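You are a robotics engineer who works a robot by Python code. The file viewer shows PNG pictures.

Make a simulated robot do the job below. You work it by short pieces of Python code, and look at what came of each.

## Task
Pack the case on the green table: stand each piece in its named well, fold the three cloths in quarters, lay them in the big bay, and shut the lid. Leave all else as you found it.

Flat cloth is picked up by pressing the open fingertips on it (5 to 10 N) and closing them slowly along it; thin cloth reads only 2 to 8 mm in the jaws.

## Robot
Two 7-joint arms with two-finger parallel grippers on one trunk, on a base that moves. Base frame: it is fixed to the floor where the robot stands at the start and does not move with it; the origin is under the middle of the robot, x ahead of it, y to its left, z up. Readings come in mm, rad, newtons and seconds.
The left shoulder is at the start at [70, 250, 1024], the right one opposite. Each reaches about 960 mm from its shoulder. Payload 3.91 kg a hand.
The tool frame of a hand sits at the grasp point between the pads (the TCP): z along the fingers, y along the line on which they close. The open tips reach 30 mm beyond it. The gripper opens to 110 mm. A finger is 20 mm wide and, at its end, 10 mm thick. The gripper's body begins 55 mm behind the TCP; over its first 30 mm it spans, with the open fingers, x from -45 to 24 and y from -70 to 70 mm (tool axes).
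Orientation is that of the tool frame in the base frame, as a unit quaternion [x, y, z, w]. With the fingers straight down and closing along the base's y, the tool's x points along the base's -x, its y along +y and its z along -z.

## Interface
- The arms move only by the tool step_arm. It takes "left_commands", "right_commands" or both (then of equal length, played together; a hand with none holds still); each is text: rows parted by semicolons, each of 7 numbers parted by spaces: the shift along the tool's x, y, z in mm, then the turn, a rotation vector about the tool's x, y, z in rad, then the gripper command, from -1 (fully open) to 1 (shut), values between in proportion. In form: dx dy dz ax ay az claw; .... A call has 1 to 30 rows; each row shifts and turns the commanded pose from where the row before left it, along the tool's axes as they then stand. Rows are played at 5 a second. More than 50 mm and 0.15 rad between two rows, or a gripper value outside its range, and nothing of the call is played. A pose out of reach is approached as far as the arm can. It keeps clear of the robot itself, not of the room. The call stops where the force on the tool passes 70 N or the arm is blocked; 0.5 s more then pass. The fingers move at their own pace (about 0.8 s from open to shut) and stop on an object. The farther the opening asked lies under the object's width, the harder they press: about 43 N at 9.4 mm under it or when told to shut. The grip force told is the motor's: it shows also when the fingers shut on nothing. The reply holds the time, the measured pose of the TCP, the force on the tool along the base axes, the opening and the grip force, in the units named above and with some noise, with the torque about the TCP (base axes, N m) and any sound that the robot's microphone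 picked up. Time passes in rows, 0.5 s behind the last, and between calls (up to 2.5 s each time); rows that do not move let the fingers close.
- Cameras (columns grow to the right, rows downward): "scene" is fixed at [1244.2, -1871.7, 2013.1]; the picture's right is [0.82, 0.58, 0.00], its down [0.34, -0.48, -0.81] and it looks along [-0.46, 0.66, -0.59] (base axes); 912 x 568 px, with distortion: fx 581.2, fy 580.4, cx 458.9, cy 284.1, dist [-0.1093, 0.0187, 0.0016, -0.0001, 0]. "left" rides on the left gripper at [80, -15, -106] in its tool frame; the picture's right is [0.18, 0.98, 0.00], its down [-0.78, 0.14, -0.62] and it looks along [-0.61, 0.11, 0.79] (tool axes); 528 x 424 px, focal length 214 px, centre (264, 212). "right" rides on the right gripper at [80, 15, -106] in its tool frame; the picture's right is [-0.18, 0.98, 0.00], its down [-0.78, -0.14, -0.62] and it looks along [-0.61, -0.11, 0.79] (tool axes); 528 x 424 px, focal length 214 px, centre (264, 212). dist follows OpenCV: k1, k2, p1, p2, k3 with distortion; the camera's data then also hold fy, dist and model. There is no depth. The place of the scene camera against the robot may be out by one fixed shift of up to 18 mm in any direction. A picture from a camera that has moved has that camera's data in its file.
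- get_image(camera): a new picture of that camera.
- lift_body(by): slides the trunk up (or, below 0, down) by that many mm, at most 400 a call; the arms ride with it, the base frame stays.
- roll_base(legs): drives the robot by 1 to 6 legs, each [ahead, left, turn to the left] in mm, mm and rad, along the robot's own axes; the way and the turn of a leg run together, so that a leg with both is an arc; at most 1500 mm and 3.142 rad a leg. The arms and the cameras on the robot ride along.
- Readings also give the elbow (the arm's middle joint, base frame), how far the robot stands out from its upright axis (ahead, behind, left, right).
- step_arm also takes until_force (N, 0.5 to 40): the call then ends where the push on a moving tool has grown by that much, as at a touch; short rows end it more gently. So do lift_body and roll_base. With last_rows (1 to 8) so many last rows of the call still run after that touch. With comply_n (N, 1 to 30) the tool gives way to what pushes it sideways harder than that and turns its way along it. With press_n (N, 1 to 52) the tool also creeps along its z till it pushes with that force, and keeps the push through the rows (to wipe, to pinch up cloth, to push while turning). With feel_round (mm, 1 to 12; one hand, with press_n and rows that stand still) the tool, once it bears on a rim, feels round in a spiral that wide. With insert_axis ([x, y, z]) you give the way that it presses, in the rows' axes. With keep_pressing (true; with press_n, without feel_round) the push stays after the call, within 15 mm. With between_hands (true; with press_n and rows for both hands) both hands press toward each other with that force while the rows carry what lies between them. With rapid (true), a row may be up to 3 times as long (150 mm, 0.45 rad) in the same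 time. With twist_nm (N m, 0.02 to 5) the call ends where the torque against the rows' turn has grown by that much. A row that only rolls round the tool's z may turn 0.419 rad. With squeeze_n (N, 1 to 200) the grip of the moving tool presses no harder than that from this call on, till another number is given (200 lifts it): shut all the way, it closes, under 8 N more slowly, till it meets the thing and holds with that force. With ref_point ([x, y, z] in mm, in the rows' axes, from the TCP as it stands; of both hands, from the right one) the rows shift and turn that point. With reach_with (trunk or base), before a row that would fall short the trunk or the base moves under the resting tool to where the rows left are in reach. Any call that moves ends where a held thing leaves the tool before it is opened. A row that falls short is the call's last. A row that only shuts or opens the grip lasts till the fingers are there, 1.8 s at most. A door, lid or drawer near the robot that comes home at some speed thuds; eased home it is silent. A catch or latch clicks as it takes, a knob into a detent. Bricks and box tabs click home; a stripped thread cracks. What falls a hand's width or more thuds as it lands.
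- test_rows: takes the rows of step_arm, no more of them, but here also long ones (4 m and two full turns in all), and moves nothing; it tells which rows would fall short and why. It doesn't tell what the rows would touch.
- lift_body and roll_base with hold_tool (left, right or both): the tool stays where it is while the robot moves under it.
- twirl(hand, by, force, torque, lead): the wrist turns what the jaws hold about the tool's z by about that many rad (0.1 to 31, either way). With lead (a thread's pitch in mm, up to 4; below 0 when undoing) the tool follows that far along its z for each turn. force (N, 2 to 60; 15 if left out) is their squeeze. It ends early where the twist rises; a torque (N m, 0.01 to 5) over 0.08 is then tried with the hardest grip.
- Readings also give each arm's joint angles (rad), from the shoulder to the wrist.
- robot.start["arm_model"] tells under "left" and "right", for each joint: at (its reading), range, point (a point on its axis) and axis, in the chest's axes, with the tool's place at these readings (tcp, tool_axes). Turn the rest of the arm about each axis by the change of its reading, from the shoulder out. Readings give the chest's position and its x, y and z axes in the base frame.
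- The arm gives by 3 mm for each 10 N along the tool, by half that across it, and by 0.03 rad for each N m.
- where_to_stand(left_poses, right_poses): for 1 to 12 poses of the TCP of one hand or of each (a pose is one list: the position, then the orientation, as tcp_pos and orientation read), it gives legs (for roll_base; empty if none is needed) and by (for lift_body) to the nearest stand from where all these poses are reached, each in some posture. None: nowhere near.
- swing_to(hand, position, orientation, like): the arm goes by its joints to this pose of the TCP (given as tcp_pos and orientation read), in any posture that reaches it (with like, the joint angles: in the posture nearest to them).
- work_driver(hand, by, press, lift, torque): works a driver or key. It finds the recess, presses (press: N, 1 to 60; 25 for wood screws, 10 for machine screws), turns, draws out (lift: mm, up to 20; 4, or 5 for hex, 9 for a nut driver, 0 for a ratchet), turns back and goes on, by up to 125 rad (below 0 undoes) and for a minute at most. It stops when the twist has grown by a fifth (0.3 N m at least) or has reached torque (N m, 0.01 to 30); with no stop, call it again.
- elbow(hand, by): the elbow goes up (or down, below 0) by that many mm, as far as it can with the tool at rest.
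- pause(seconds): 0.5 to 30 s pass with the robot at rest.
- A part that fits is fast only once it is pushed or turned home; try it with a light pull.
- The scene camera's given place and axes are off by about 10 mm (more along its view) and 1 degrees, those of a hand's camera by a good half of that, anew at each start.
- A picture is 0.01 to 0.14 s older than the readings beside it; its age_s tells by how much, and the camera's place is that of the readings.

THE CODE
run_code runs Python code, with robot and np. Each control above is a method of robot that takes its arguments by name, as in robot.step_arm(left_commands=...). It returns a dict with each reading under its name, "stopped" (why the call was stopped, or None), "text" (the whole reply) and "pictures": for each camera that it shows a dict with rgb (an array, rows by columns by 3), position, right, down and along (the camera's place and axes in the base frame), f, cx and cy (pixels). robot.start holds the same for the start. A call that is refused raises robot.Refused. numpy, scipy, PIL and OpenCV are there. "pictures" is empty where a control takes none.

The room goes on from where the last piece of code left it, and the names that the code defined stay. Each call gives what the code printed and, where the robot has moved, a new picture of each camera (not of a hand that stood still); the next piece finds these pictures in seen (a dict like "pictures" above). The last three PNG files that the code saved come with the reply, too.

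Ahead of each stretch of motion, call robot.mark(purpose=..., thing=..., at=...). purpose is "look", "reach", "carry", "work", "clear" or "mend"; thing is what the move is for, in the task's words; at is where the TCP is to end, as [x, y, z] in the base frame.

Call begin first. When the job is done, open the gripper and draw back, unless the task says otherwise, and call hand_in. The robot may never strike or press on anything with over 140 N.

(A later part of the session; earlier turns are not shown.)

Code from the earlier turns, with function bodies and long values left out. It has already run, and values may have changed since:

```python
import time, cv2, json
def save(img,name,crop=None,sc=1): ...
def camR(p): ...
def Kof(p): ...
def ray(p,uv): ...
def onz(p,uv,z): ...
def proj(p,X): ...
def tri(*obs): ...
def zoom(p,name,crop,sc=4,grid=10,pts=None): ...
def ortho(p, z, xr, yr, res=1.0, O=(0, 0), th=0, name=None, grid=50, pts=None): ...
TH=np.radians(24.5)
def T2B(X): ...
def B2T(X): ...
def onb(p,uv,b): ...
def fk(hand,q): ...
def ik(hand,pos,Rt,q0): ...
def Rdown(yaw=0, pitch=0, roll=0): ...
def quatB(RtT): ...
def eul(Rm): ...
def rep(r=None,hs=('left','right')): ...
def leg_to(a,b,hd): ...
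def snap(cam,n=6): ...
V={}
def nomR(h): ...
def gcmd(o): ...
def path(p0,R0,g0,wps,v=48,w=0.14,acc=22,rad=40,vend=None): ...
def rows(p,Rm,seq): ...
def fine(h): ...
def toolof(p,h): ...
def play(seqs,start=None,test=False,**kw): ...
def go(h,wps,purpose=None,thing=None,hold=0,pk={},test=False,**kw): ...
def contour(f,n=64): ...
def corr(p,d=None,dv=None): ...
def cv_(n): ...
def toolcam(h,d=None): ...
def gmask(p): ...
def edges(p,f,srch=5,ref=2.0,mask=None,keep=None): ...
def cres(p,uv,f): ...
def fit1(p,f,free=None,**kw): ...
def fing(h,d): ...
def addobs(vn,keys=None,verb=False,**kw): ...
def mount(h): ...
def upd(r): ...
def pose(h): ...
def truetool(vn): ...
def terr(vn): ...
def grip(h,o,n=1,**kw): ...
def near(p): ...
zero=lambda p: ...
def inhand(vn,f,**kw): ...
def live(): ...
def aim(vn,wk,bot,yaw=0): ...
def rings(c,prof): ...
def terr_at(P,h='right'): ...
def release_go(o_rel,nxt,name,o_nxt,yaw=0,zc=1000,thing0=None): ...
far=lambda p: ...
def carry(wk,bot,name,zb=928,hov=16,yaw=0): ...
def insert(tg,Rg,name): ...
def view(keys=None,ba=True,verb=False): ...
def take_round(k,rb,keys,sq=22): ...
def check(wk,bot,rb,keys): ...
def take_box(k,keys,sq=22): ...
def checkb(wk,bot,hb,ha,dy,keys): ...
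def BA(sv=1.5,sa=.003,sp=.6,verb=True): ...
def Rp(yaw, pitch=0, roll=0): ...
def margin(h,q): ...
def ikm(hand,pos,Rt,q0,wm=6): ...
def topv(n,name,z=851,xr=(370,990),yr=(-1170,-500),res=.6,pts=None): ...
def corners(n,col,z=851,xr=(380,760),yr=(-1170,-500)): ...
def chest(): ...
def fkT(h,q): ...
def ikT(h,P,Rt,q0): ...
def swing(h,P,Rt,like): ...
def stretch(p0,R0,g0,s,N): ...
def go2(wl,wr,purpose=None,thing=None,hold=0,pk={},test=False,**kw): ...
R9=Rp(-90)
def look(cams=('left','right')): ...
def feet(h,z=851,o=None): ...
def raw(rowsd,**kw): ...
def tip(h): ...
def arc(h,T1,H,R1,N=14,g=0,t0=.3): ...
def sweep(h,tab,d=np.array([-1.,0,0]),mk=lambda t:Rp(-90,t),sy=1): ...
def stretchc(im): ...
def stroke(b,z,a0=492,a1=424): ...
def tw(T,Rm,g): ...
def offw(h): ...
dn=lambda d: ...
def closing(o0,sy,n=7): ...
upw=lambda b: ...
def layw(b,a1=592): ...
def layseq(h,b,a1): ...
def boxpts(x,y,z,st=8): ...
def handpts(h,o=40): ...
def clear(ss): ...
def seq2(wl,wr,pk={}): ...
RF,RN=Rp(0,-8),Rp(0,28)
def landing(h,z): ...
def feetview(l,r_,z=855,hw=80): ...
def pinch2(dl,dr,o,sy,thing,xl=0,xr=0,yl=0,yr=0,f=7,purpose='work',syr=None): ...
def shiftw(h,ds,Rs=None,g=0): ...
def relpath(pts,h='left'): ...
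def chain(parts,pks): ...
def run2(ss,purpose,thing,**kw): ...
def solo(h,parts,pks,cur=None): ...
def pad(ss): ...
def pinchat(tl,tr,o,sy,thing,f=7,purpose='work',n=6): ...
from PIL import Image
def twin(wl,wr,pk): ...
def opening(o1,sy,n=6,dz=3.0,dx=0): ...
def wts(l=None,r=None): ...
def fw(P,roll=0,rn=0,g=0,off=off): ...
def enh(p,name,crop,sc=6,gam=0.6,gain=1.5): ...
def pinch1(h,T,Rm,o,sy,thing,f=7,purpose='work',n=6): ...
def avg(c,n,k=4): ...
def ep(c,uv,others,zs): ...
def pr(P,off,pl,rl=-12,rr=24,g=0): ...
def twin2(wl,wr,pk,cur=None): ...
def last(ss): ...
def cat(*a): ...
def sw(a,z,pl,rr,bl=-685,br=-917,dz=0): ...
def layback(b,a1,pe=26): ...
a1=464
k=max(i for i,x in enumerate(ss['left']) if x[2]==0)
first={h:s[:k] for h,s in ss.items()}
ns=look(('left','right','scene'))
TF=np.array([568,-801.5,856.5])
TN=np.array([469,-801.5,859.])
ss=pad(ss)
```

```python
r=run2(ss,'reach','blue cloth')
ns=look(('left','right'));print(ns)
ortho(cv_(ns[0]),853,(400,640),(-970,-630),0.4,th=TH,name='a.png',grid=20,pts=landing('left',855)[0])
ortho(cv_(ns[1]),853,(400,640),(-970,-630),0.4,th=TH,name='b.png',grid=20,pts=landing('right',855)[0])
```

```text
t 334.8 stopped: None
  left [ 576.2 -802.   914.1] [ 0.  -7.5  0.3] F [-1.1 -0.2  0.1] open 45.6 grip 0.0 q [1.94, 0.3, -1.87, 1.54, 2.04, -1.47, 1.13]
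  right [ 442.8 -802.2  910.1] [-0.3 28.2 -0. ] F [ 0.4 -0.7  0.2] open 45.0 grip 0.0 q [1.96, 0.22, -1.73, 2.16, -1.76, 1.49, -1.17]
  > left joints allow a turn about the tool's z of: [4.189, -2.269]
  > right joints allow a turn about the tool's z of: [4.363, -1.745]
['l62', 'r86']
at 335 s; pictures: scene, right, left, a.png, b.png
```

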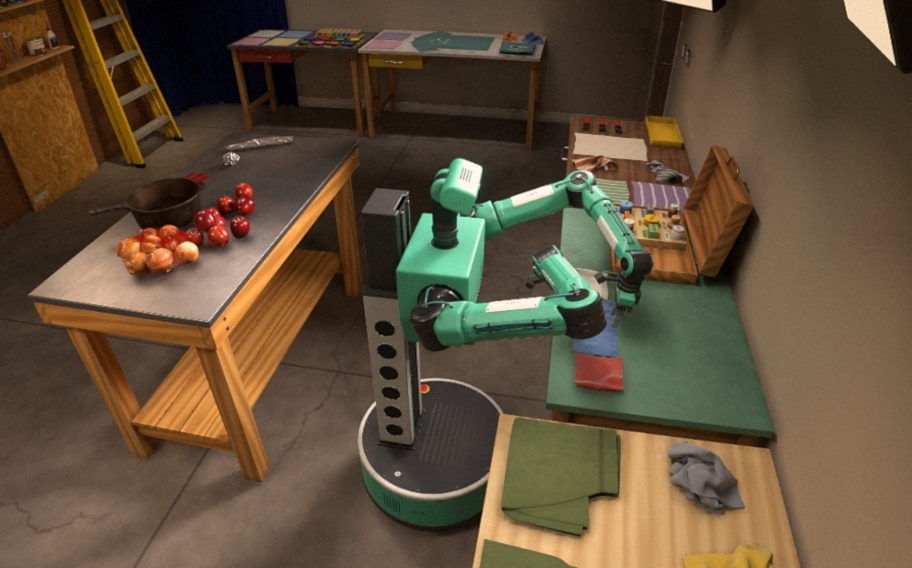

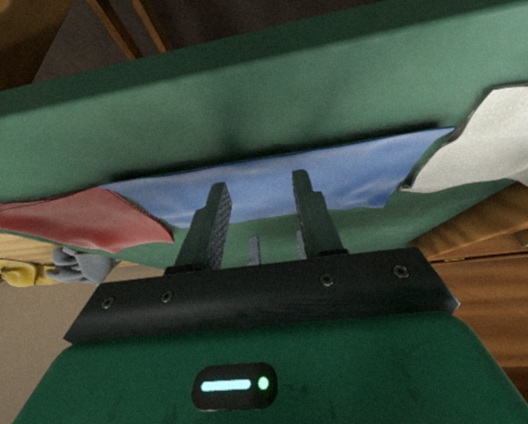

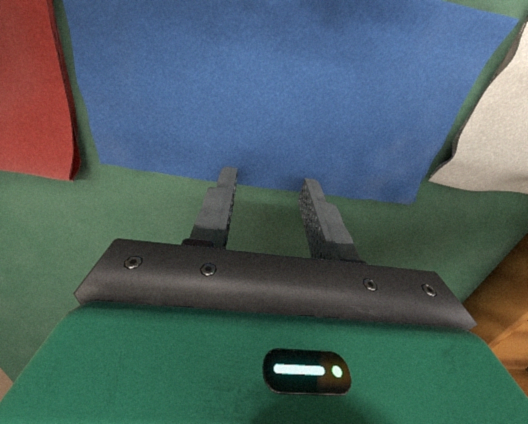

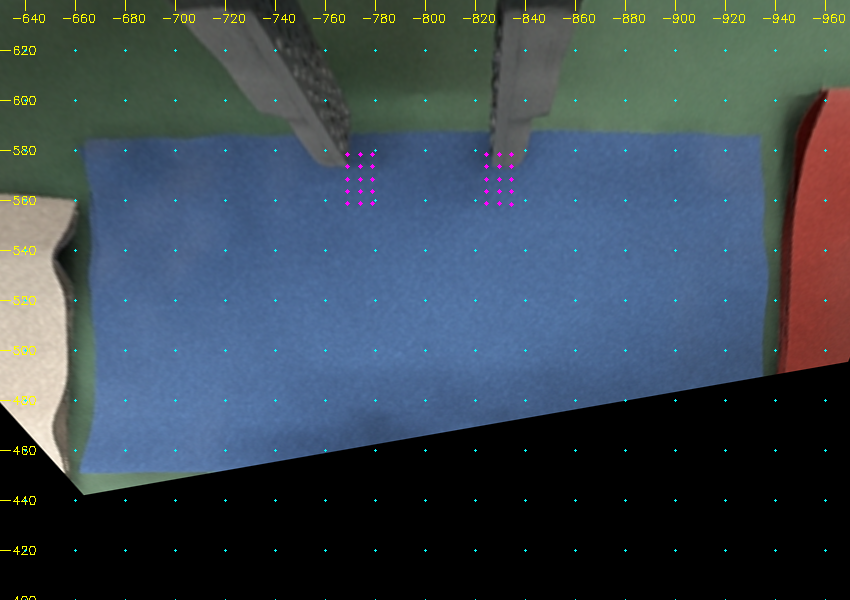

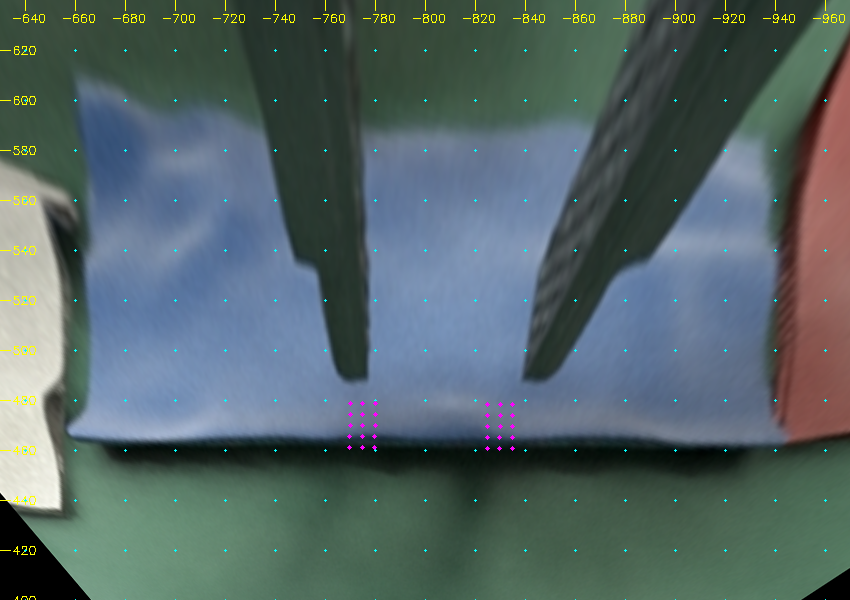

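```python
TF=np.array([567,-800.5,856.5]);TN=np.array([468,-801,859.])
r=pinchat((TF,RF),(TN,RN),46,{'left':-23,'right':-23},'blue cloth',f=7,purpose='work',n=7)
ns=look(('left','right'));print(ns,tip('left').round(1),tip('right').round(1))
ortho(cv_(ns[0]),853,(400,640),(-970,-630),0.4,th=TH,name='a.png',grid=20)
```

```text
t 336.3 stopped: None
  left [ 570.6 -799.8  886.3] [ 0.2 -8.  -0.1] F [-1.2  0.1  7.4] open 45.6 grip 0.0 q [1.89, 0.32, -1.87, 1.57, 2.01, -1.44, 1.14]
  right [ 454.4 -800.3  884.7] [ 0.1 28.2  0.1] F [-2.8 -1.5  8.9] open 45.0 grip 0.1 q [1.91, 0.22, -1.78, 2.14, -1.83, 1.46, -1.18]
  > left joints allow a turn about the tool's z of: [4.189, -2.269]
  > right joints allow a turn about the tool's z of: [4.363, -1.745]
t 338.4 stopped: None
  left [ 570.3 -822.7  886.6] [ 0.  -7.9  0.2] F [-1.9  1.6  7.4] open 4.0 grip 43.0 q [1.89, 0.26, -1.86, 1.54, 2.01, -1.44, 1.16]
  right [ 455.4 -822.9  884.8] [ 0.2 28.5  0.3] F [0.3 1.6 6.4] open 3.0 grip 34.4 q [1.92, 0.28, -1.78, 2.19, -1.84, 1.45, -1.19]
  > left joints allow a turn about the tool's z of: [4.189, -2.269]
  > right joints allow a turn about the tool's z of: [4.363, -1.745]
['l63', 'r87'] [ 566.1 -822.7  856.9] [ 469.7 -822.7  858.4]
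at 338 s; pictures: scene, right, left, a.png
```

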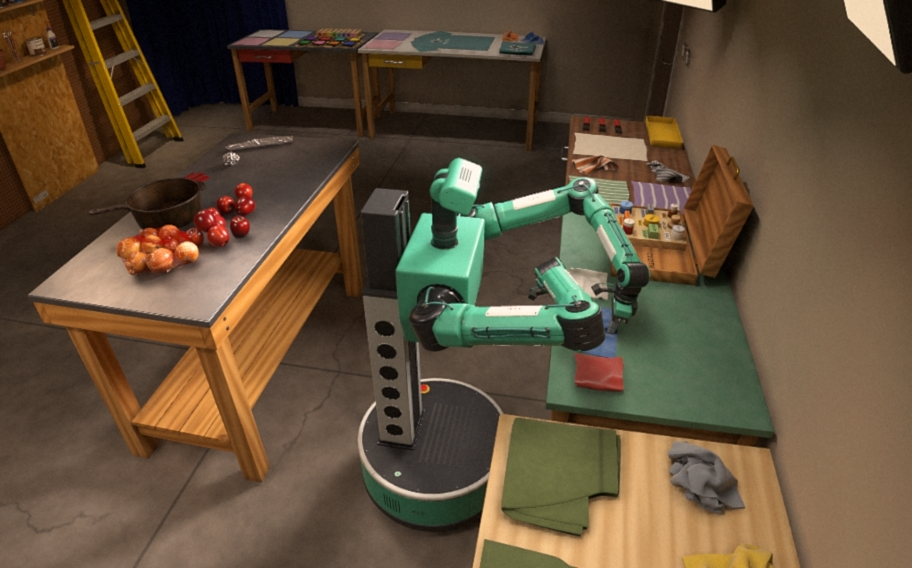

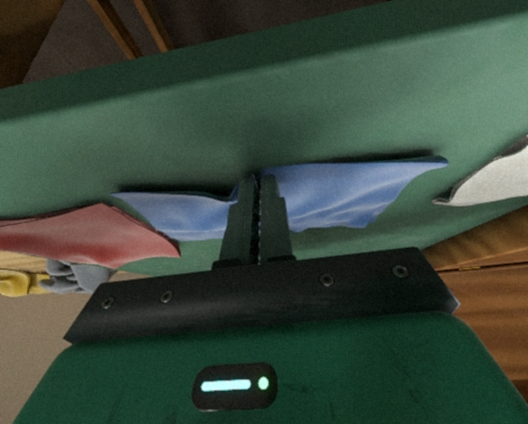

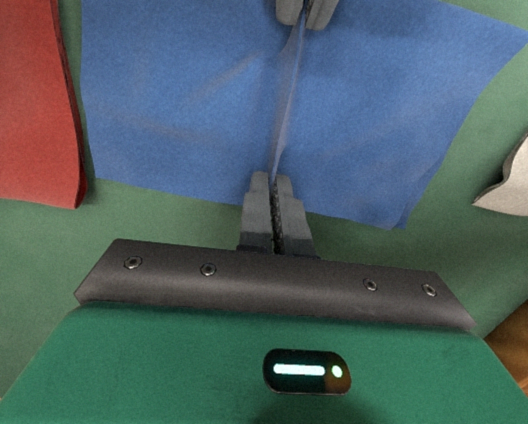

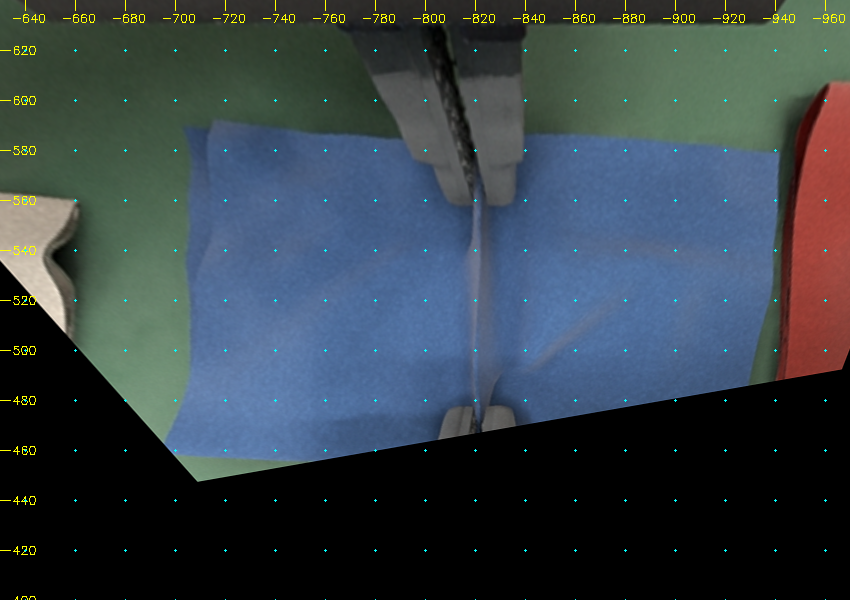

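```python
o1=np.array([-97,0,2.]);o2=np.array([-99,0,2.5])
W=[fw((566,-823,955),off=o1),fw((640,-824,1000),off=o2),fw((730,-822,996),off=o2)]
s1=twin2([w[0] for w in W],[w[1] for w in W],dict(v=32,acc=9,rad=45))
W=[fw((732,-772,966),off=o2),fw((732,-705,903),off=o2),fw((732,-655,874),off=o2),fw((732,-625,865),off=o2)]
s2=twin2([w[0] for w in W],[w[1] for w in W],dict(v=26,acc=10,rad=30),last(s1));ss=cat(s1,s2);print(len(s1['left']),len(ss['left']),clear(ss));play(ss,test=True)
```

```text
12 24 [27 27 27 27 27 28 28 28 28 28 28 28 28 28 28 28 28 28 28 28 28 28 28 28]
every row is in reach
at 338 s; pictures: scene
```

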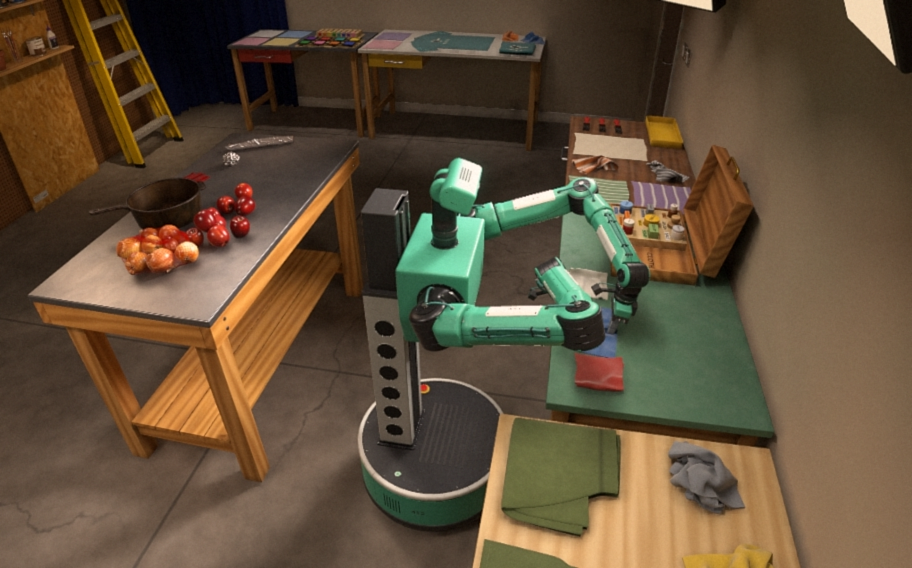

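```python
r=run2(s1,'work','blue cloth')
ns=look(('left','right','scene'));print(ns)
enh(avg('scene',ns[2]),'a.png',(600,250,740,380),6,0.8,1.3)
```

```text
t 341.4 stopped: None
  left [ 735.4 -823.  1022.4] [-0.  -8.7 -0.1] F [-5.8 -0.6 -0.2] open 4.0 grip 43.6 q [1.9, -0.11, -1.81, 0.49, 2.05, -1.85, 0.59]
  right [ 619.6 -823.6 1021.2] [ 0.2 27.8 -0.4] F [ 4.1 -0.1  0.2] open 3.0 grip 33.8 q [1.99, 0.3, -1.66, 1.66, -1.65, 1.48, -1.76]
  > left joints allow a turn about the tool's z of: [3.491, -2.443]
  > right joints allow a turn about the tool's z of: [1.222, -1.222]
['l64', 'r88', 's36']
at 342 s; pictures: scene, right, left, a.png
```

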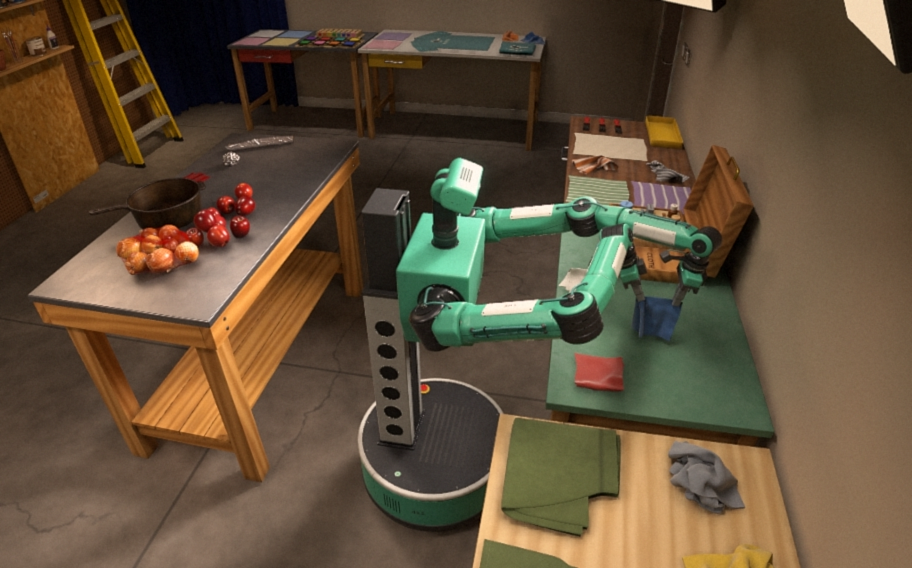

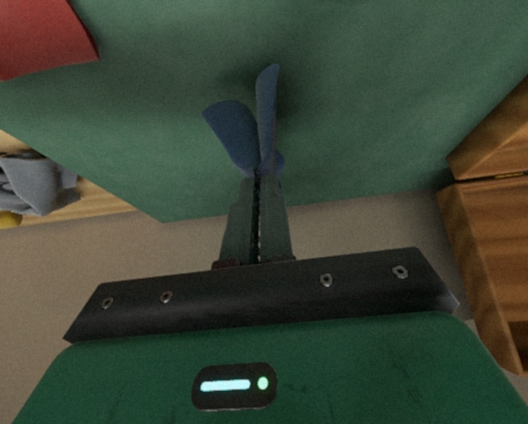

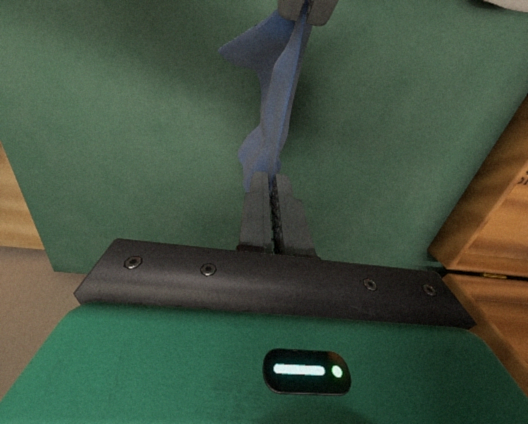

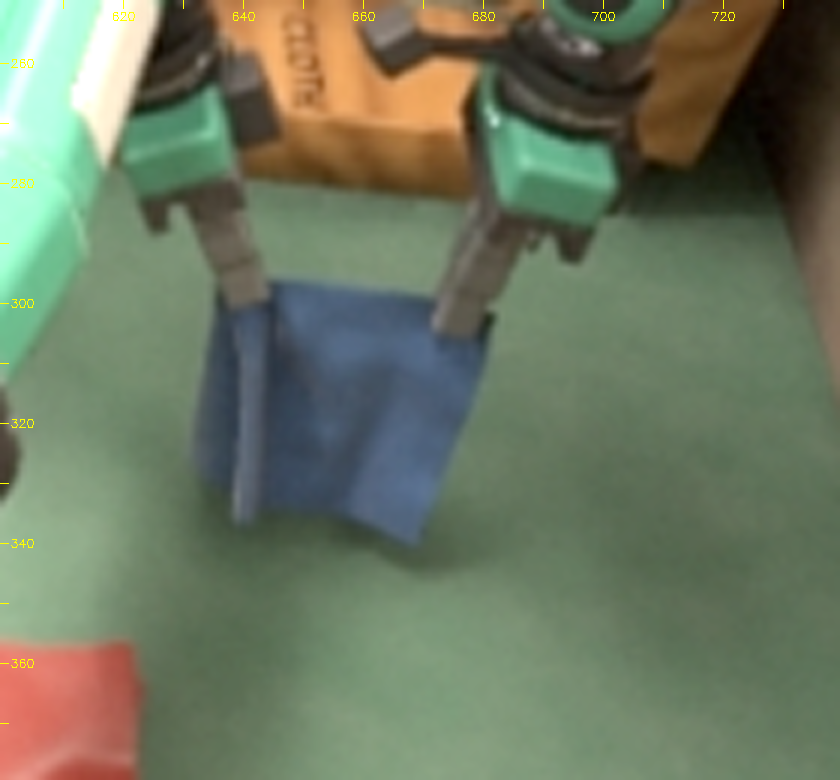

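```python
L=cv_('l64');Rr_=cv_('r88');S=cv_('s36')
X,e=tri((L,(218.5,51)),(Rr_,(203,111)));print('flap tip',B2T(X).round(),e,proj(S,X).round())
X,e=tri((Rr_,(277,64)),(S,(631.5,327)));print('left half near corner',B2T(X).round(),e)
for z in (870,880,890): print(z,B2T(onz(L,(256,71),z)).round(),B2T(onz(L,(240,155),z)).round())
enh(avg('left','l64'),'a.png',(190,0,350,200),5,0.8,1.8)
enh(avg('right','r88'),'b.png',(180,50,320,200),6,0.8,2.0)
```

```text
flap tip [ 648. -878.  888.] [0.9, 0.9] [641. 337.]
left half near corner [ 632. -799.  862.] [2.8, 2.8]
870 [ 656. -843.  870.] [ 745. -850.  870.]
880 [ 657. -843.  880.] [ 742. -849.  880.]
890 [ 658. -843.  890.] [ 739. -849.  890.]
at 342 s; pictures: a.png, b.png
```

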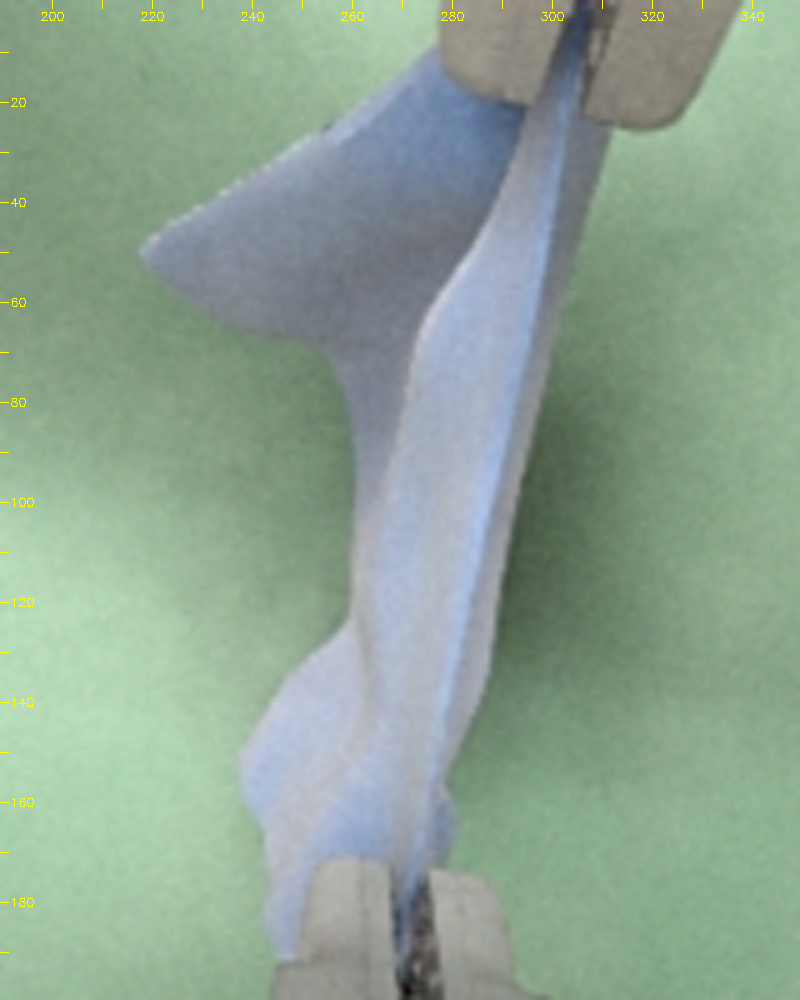

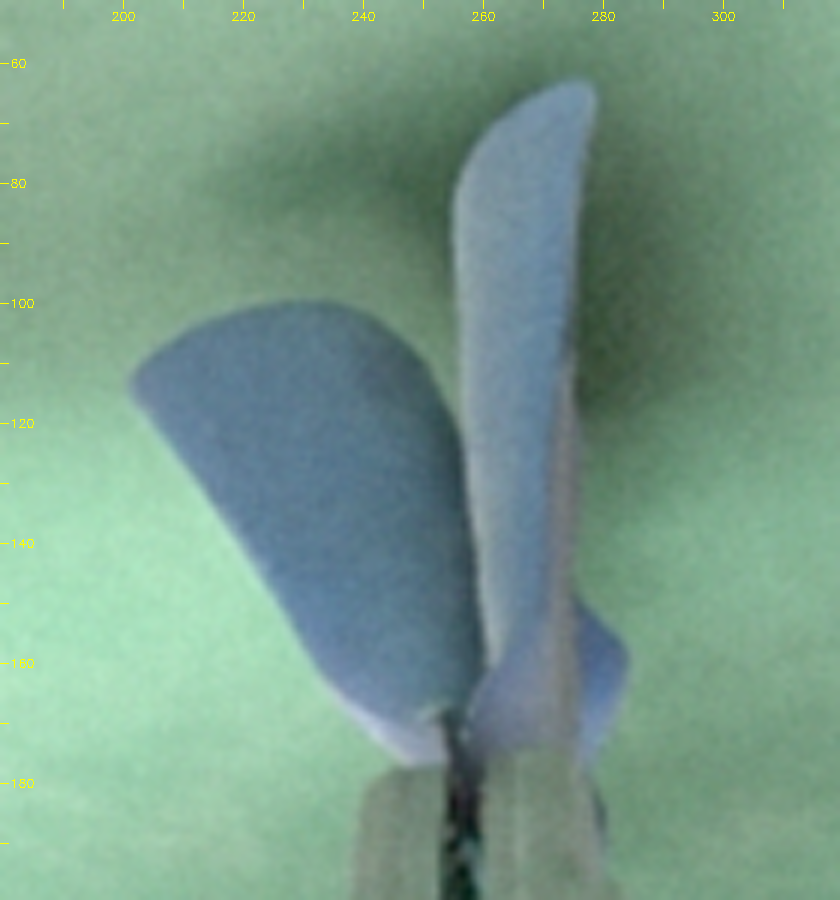

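```python
o2=np.array([-97.5,0,2.5])
W=[fw((730,-772,964),off=o2),fw((730,-705,902),off=o2),fw((730,-655,873),off=o2),fw((730,-622,864),off=o2)]
s2=twin2([w[0] for w in W],[w[1] for w in W],dict(v=26,acc=10,rad=30))
r=run2(s2,'work','blue cloth')
ns=look(('left','right','scene'));print(ns)
ortho(cv_(ns[0]),856,(560,800),(-820,-560),0.35,th=TH,name='a.png',grid=20)
ortho(cv_(ns[1]),856,(560,800),(-820,-560),0.35,th=TH,name='b.png',grid=20)
ortho(cv_(ns[2]),856,(380,850),(-1100,-450),0.6,th=TH,name='c.png')
```

```text
t 345.1 stopped: None
  left [ 734.9 -620.7  892.7] [-0.1 -8.  -0.3] F [-5.3 -0.7  1.5] open 4.0 grip 42.6 q [1.8, 0.39, -1.88, 1.0, 1.94, -1.62, 0.55]
  right [ 618.6 -621.3  893.9] [-0.2 27.7 -0.1] F [ 4.3 -0.6  1.9] open 3.2 grip 33.9 q [1.81, -0.2, -1.76, 1.24, -1.76, 1.37, -1.64]
  > left joints allow a turn about the tool's z of: [3.491, -2.618]
  > right joints allow a turn about the tool's z of: [5.061, -1.222]
['l65', 'r89', 's37']
at 345 s; pictures: scene, right, left, a.png, b.png, c.png
```

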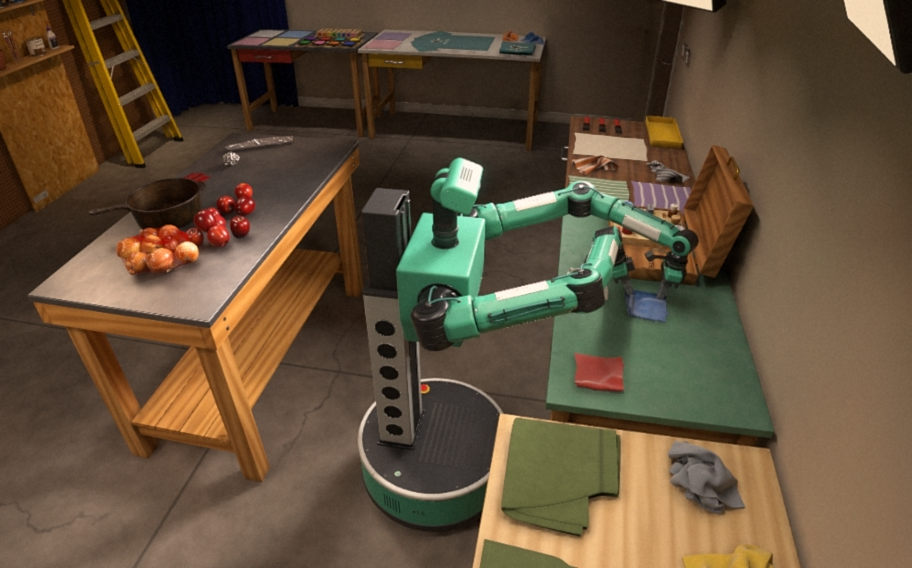

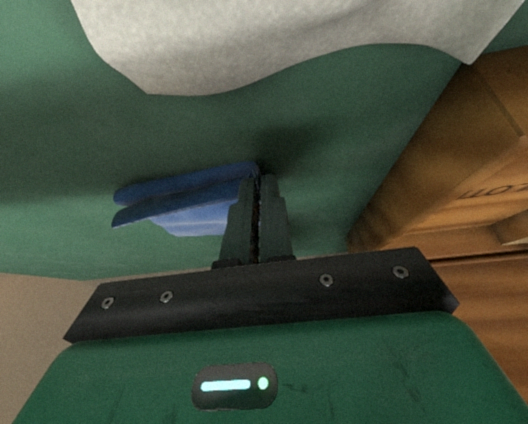

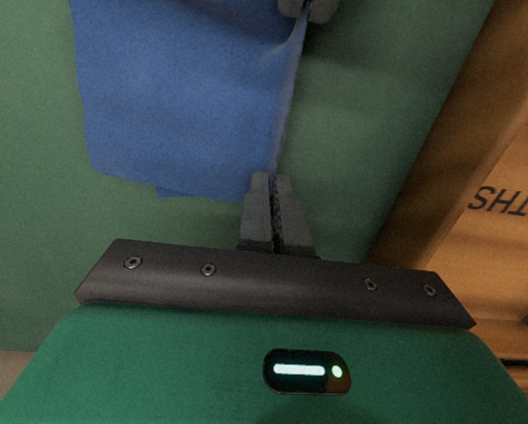

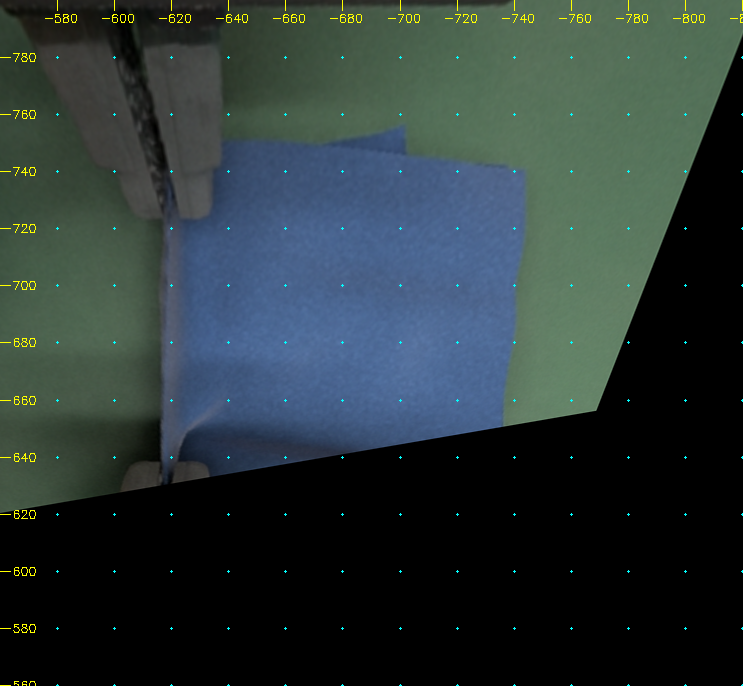

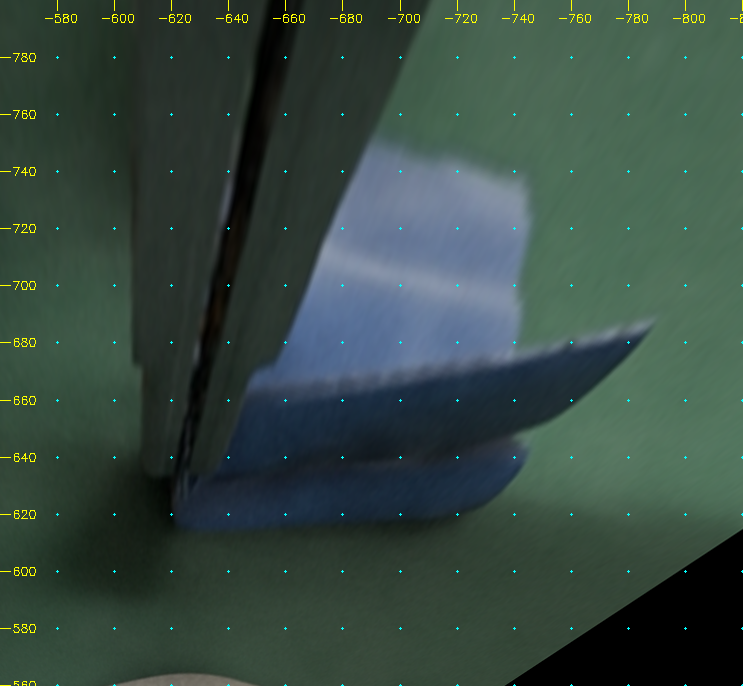

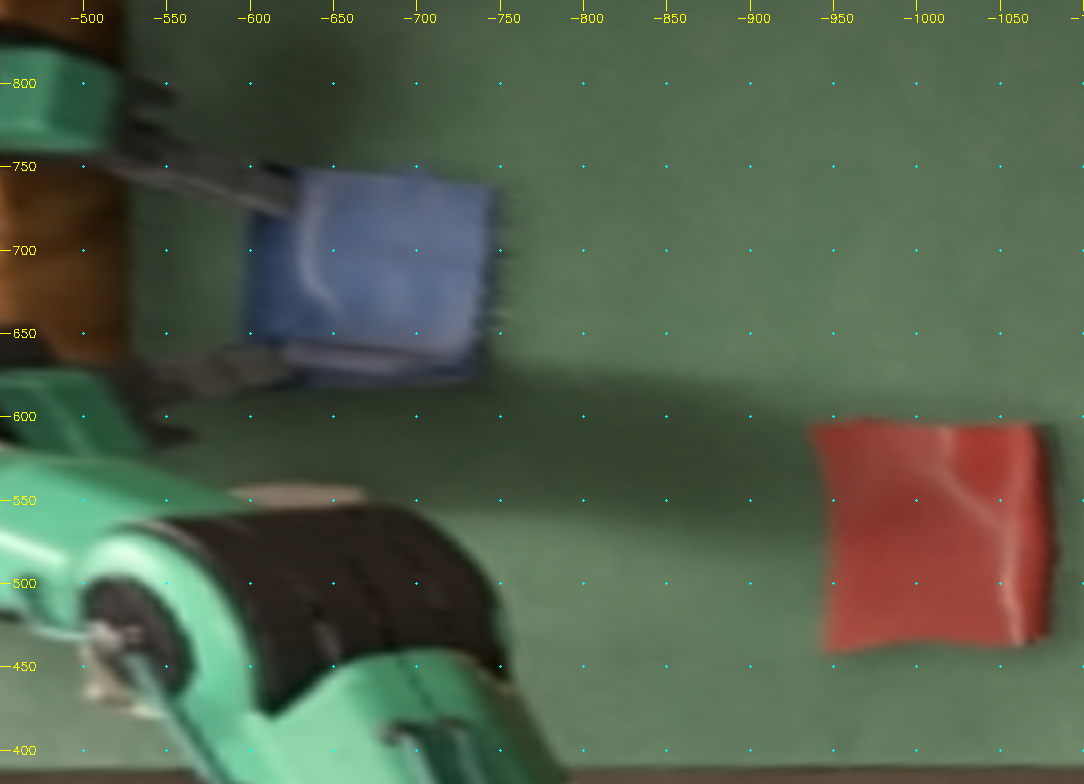

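```python
ims=[]
for k in ('l22','l23'):
    ortho(cv_(k),854,(430,640),(-1060,-700),0.45,th=TH,name='a.png',grid=20)
    im=np.array(Image.open('a.png'));cv2.putText(im,k,(600,400),0,1,(255,0,255),2);ims.append(im)
Image.fromarray(np.hstack(ims)).save('a.png')
ims=[]
for k,crop in (('r50',(240,120,500,260)),('r87',(0,170,200,280)),('l53',(0,0,130,210)),('r81',(270,190,480,300))):
    enh(V[k],'b.png',crop,3,0.8,1.5);im=np.array(Image.open('b.png'));ims.append(cv2.copyMakeBorder(im,0,640-im.shape[0],0,790-im.shape[1],cv2.BORDER_CONSTANT))
Image.fromarray(np.vstack([np.hstack(ims[:2]),np.hstack(ims[2:])])).save('b.png')
enh(avg('right','r89'),'c.png',(90,140,300,260),6,0.8,2.0)
```

```text
at 345 s; pictures: a.png, b.png, c.png
```

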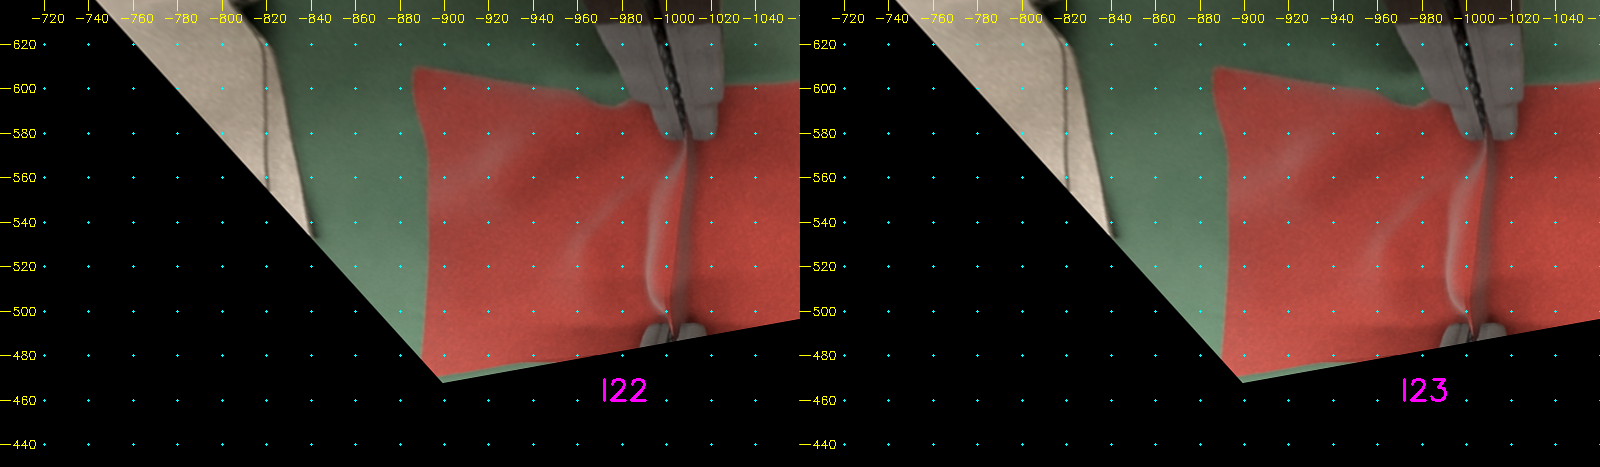

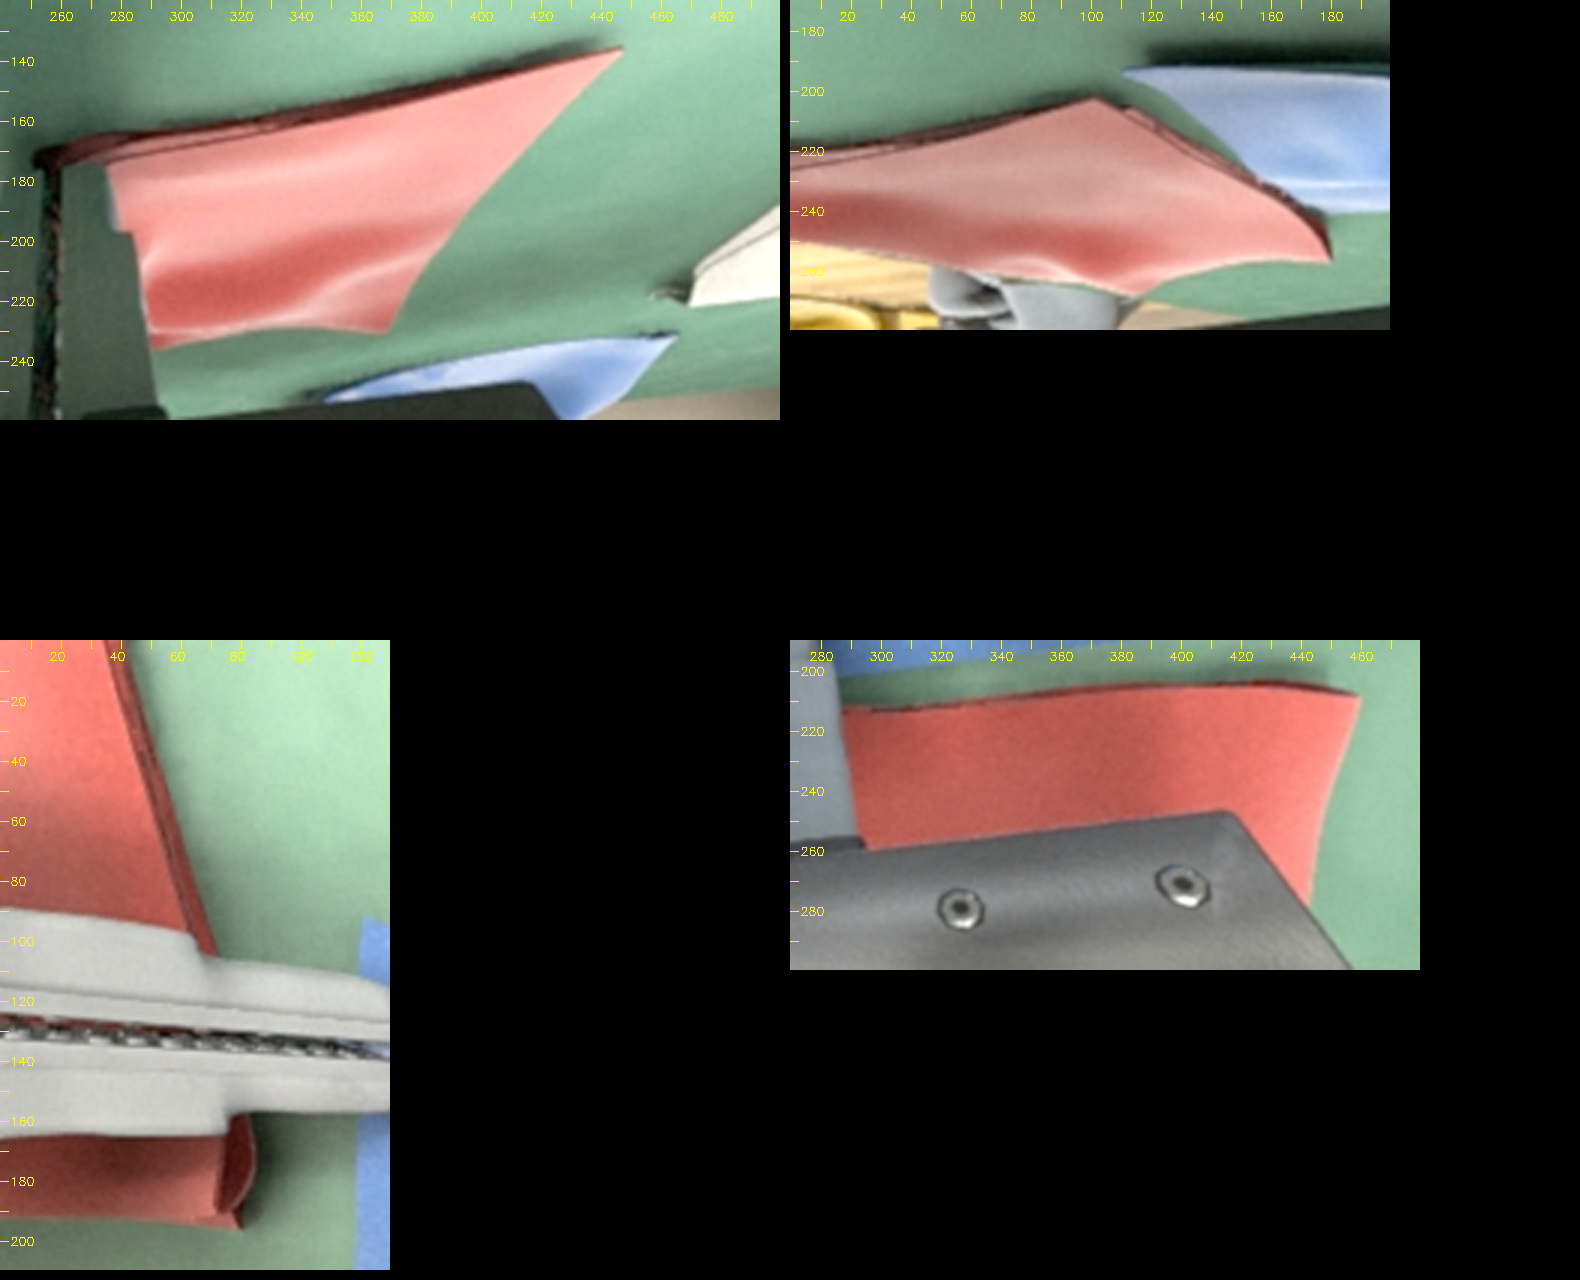

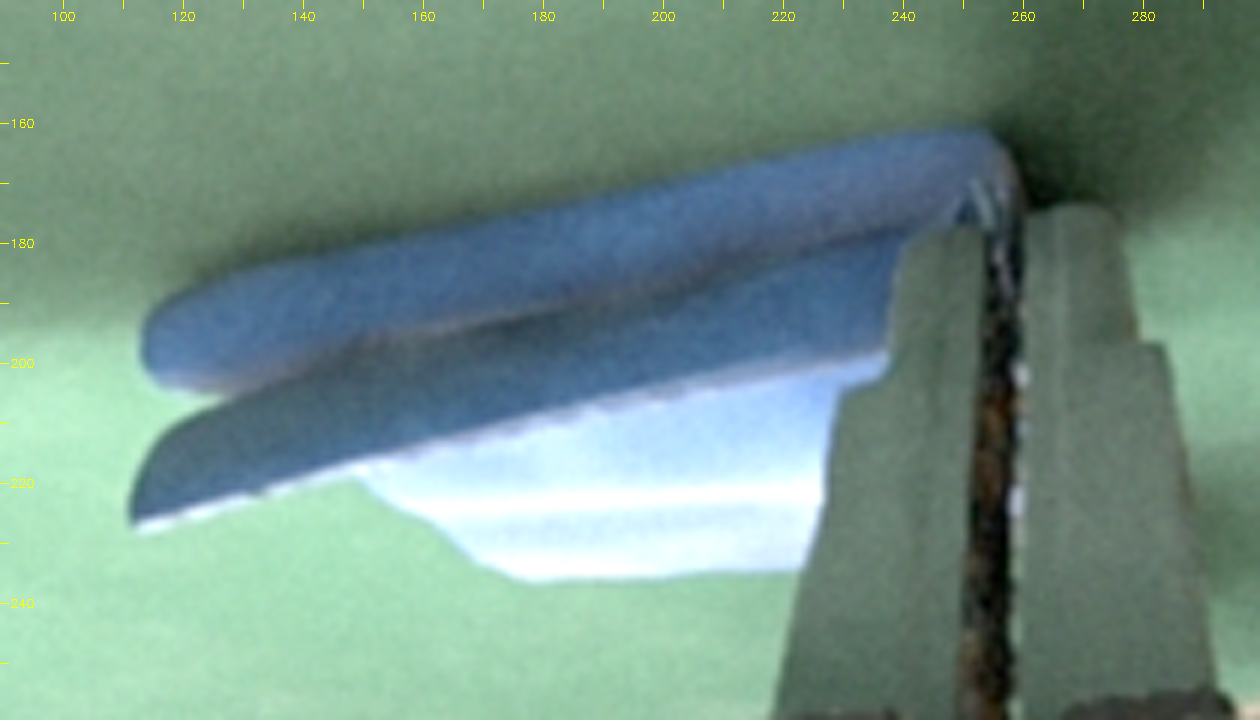

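```python
Tl=tip('left');o2=tip('right')-Tl;print(o2)
def fwr(P,roll=0,g=0,off=np.array([-99,0,2.5]),pf=-8,pn=28):
    P=np.array(P,float);return tw(P,Rp(0,pf,roll),g),tw(P+off,Rp(0,pn,roll),g)
rel=[fwr(Tl+[0,0,1],g=8,off=o2),fwr(Tl+[0,0,2.5],g=18,off=o2)];s0={'left':[w[0] for w in rel],'right':[w[1] for w in rel]}
W=[fwr(Tl+[0,0,62],g=22,off=o2+[-8,0,0]),fwr((640,-860,945),g=32,off=np.array([-108,2,2])),fwr((578,-1058,903),-3,g=32,off=np.array([-108,5,2]))]
s1=twin2([w[0] for w in W],[w[1] for w in W],dict(v=46,acc=13,rad=45),last(s0));ss=cat(s0,s1);print(len(ss['left']),clear(ss));play(ss,test=True)
```

```text
[-98.2  -0.6   4.4]
17 [27 27 28 31 34 34 35 35 36 36 36 36 36 36 36 36 36]
every row is in reach
at 345 s; pictures: scene
```

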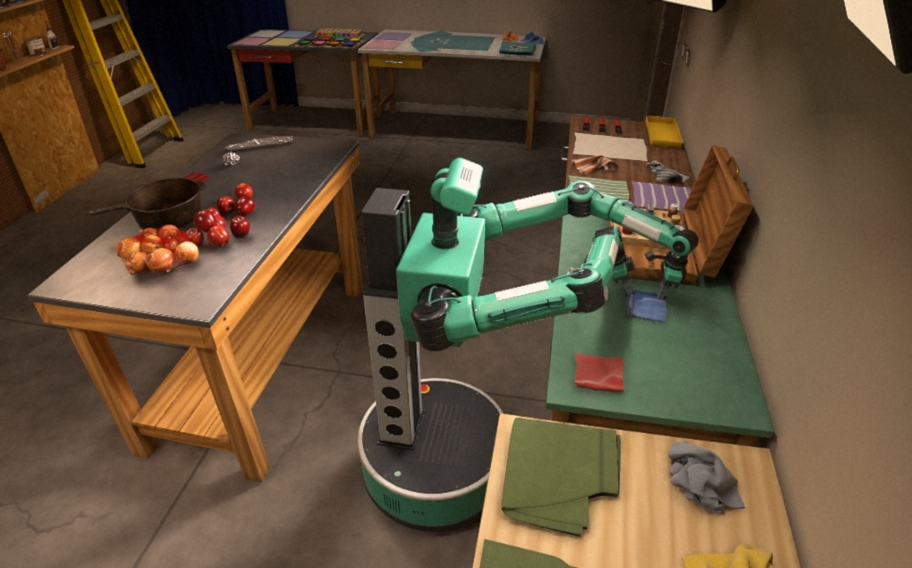

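```python
r=run2(ss,'reach','red cloth')
ns=look(('left','right','scene'));print(ns)
ortho(cv_(ns[0]),862,(430,640),(-1130,-910),0.3,th=TH,name='a.png',grid=20,pts=landing('left',860)[0])
enh(avg('right',ns[1]),'b.png',(170,100,460,270),4,0.8,1.5)
enh(avg('scene',ns[2]),'c.png',(550,255,690,345),8,0.8,1.3)
```

```text
t 350.5 stopped: None
  left [  581.6 -1057.6   931.4] [-0.6 -7.5 -3. ] F [-1.  -0.3  0. ] open 30.8 grip 0.1 q [1.85, -0.3, -1.75, 0.88, 2.08, -1.55, 1.12]
  right [  455.4 -1051.6   928.5] [ 1.4 27.9 -3.3] F [-0.1 -0.6 -0.1] open 32.3 grip 0.1 q [2.0, 0.99, -1.76, 2.44, -1.79, 1.5, -1.67]
  > left joints allow a turn about the tool's z of: [4.189, -1.92]
  > right joints allow a turn about the tool's z of: [4.712, -1.222]
['l66', 'r90', 's38']
at 351 s; pictures: scene, right, left, a.png, b.png, c.png
```

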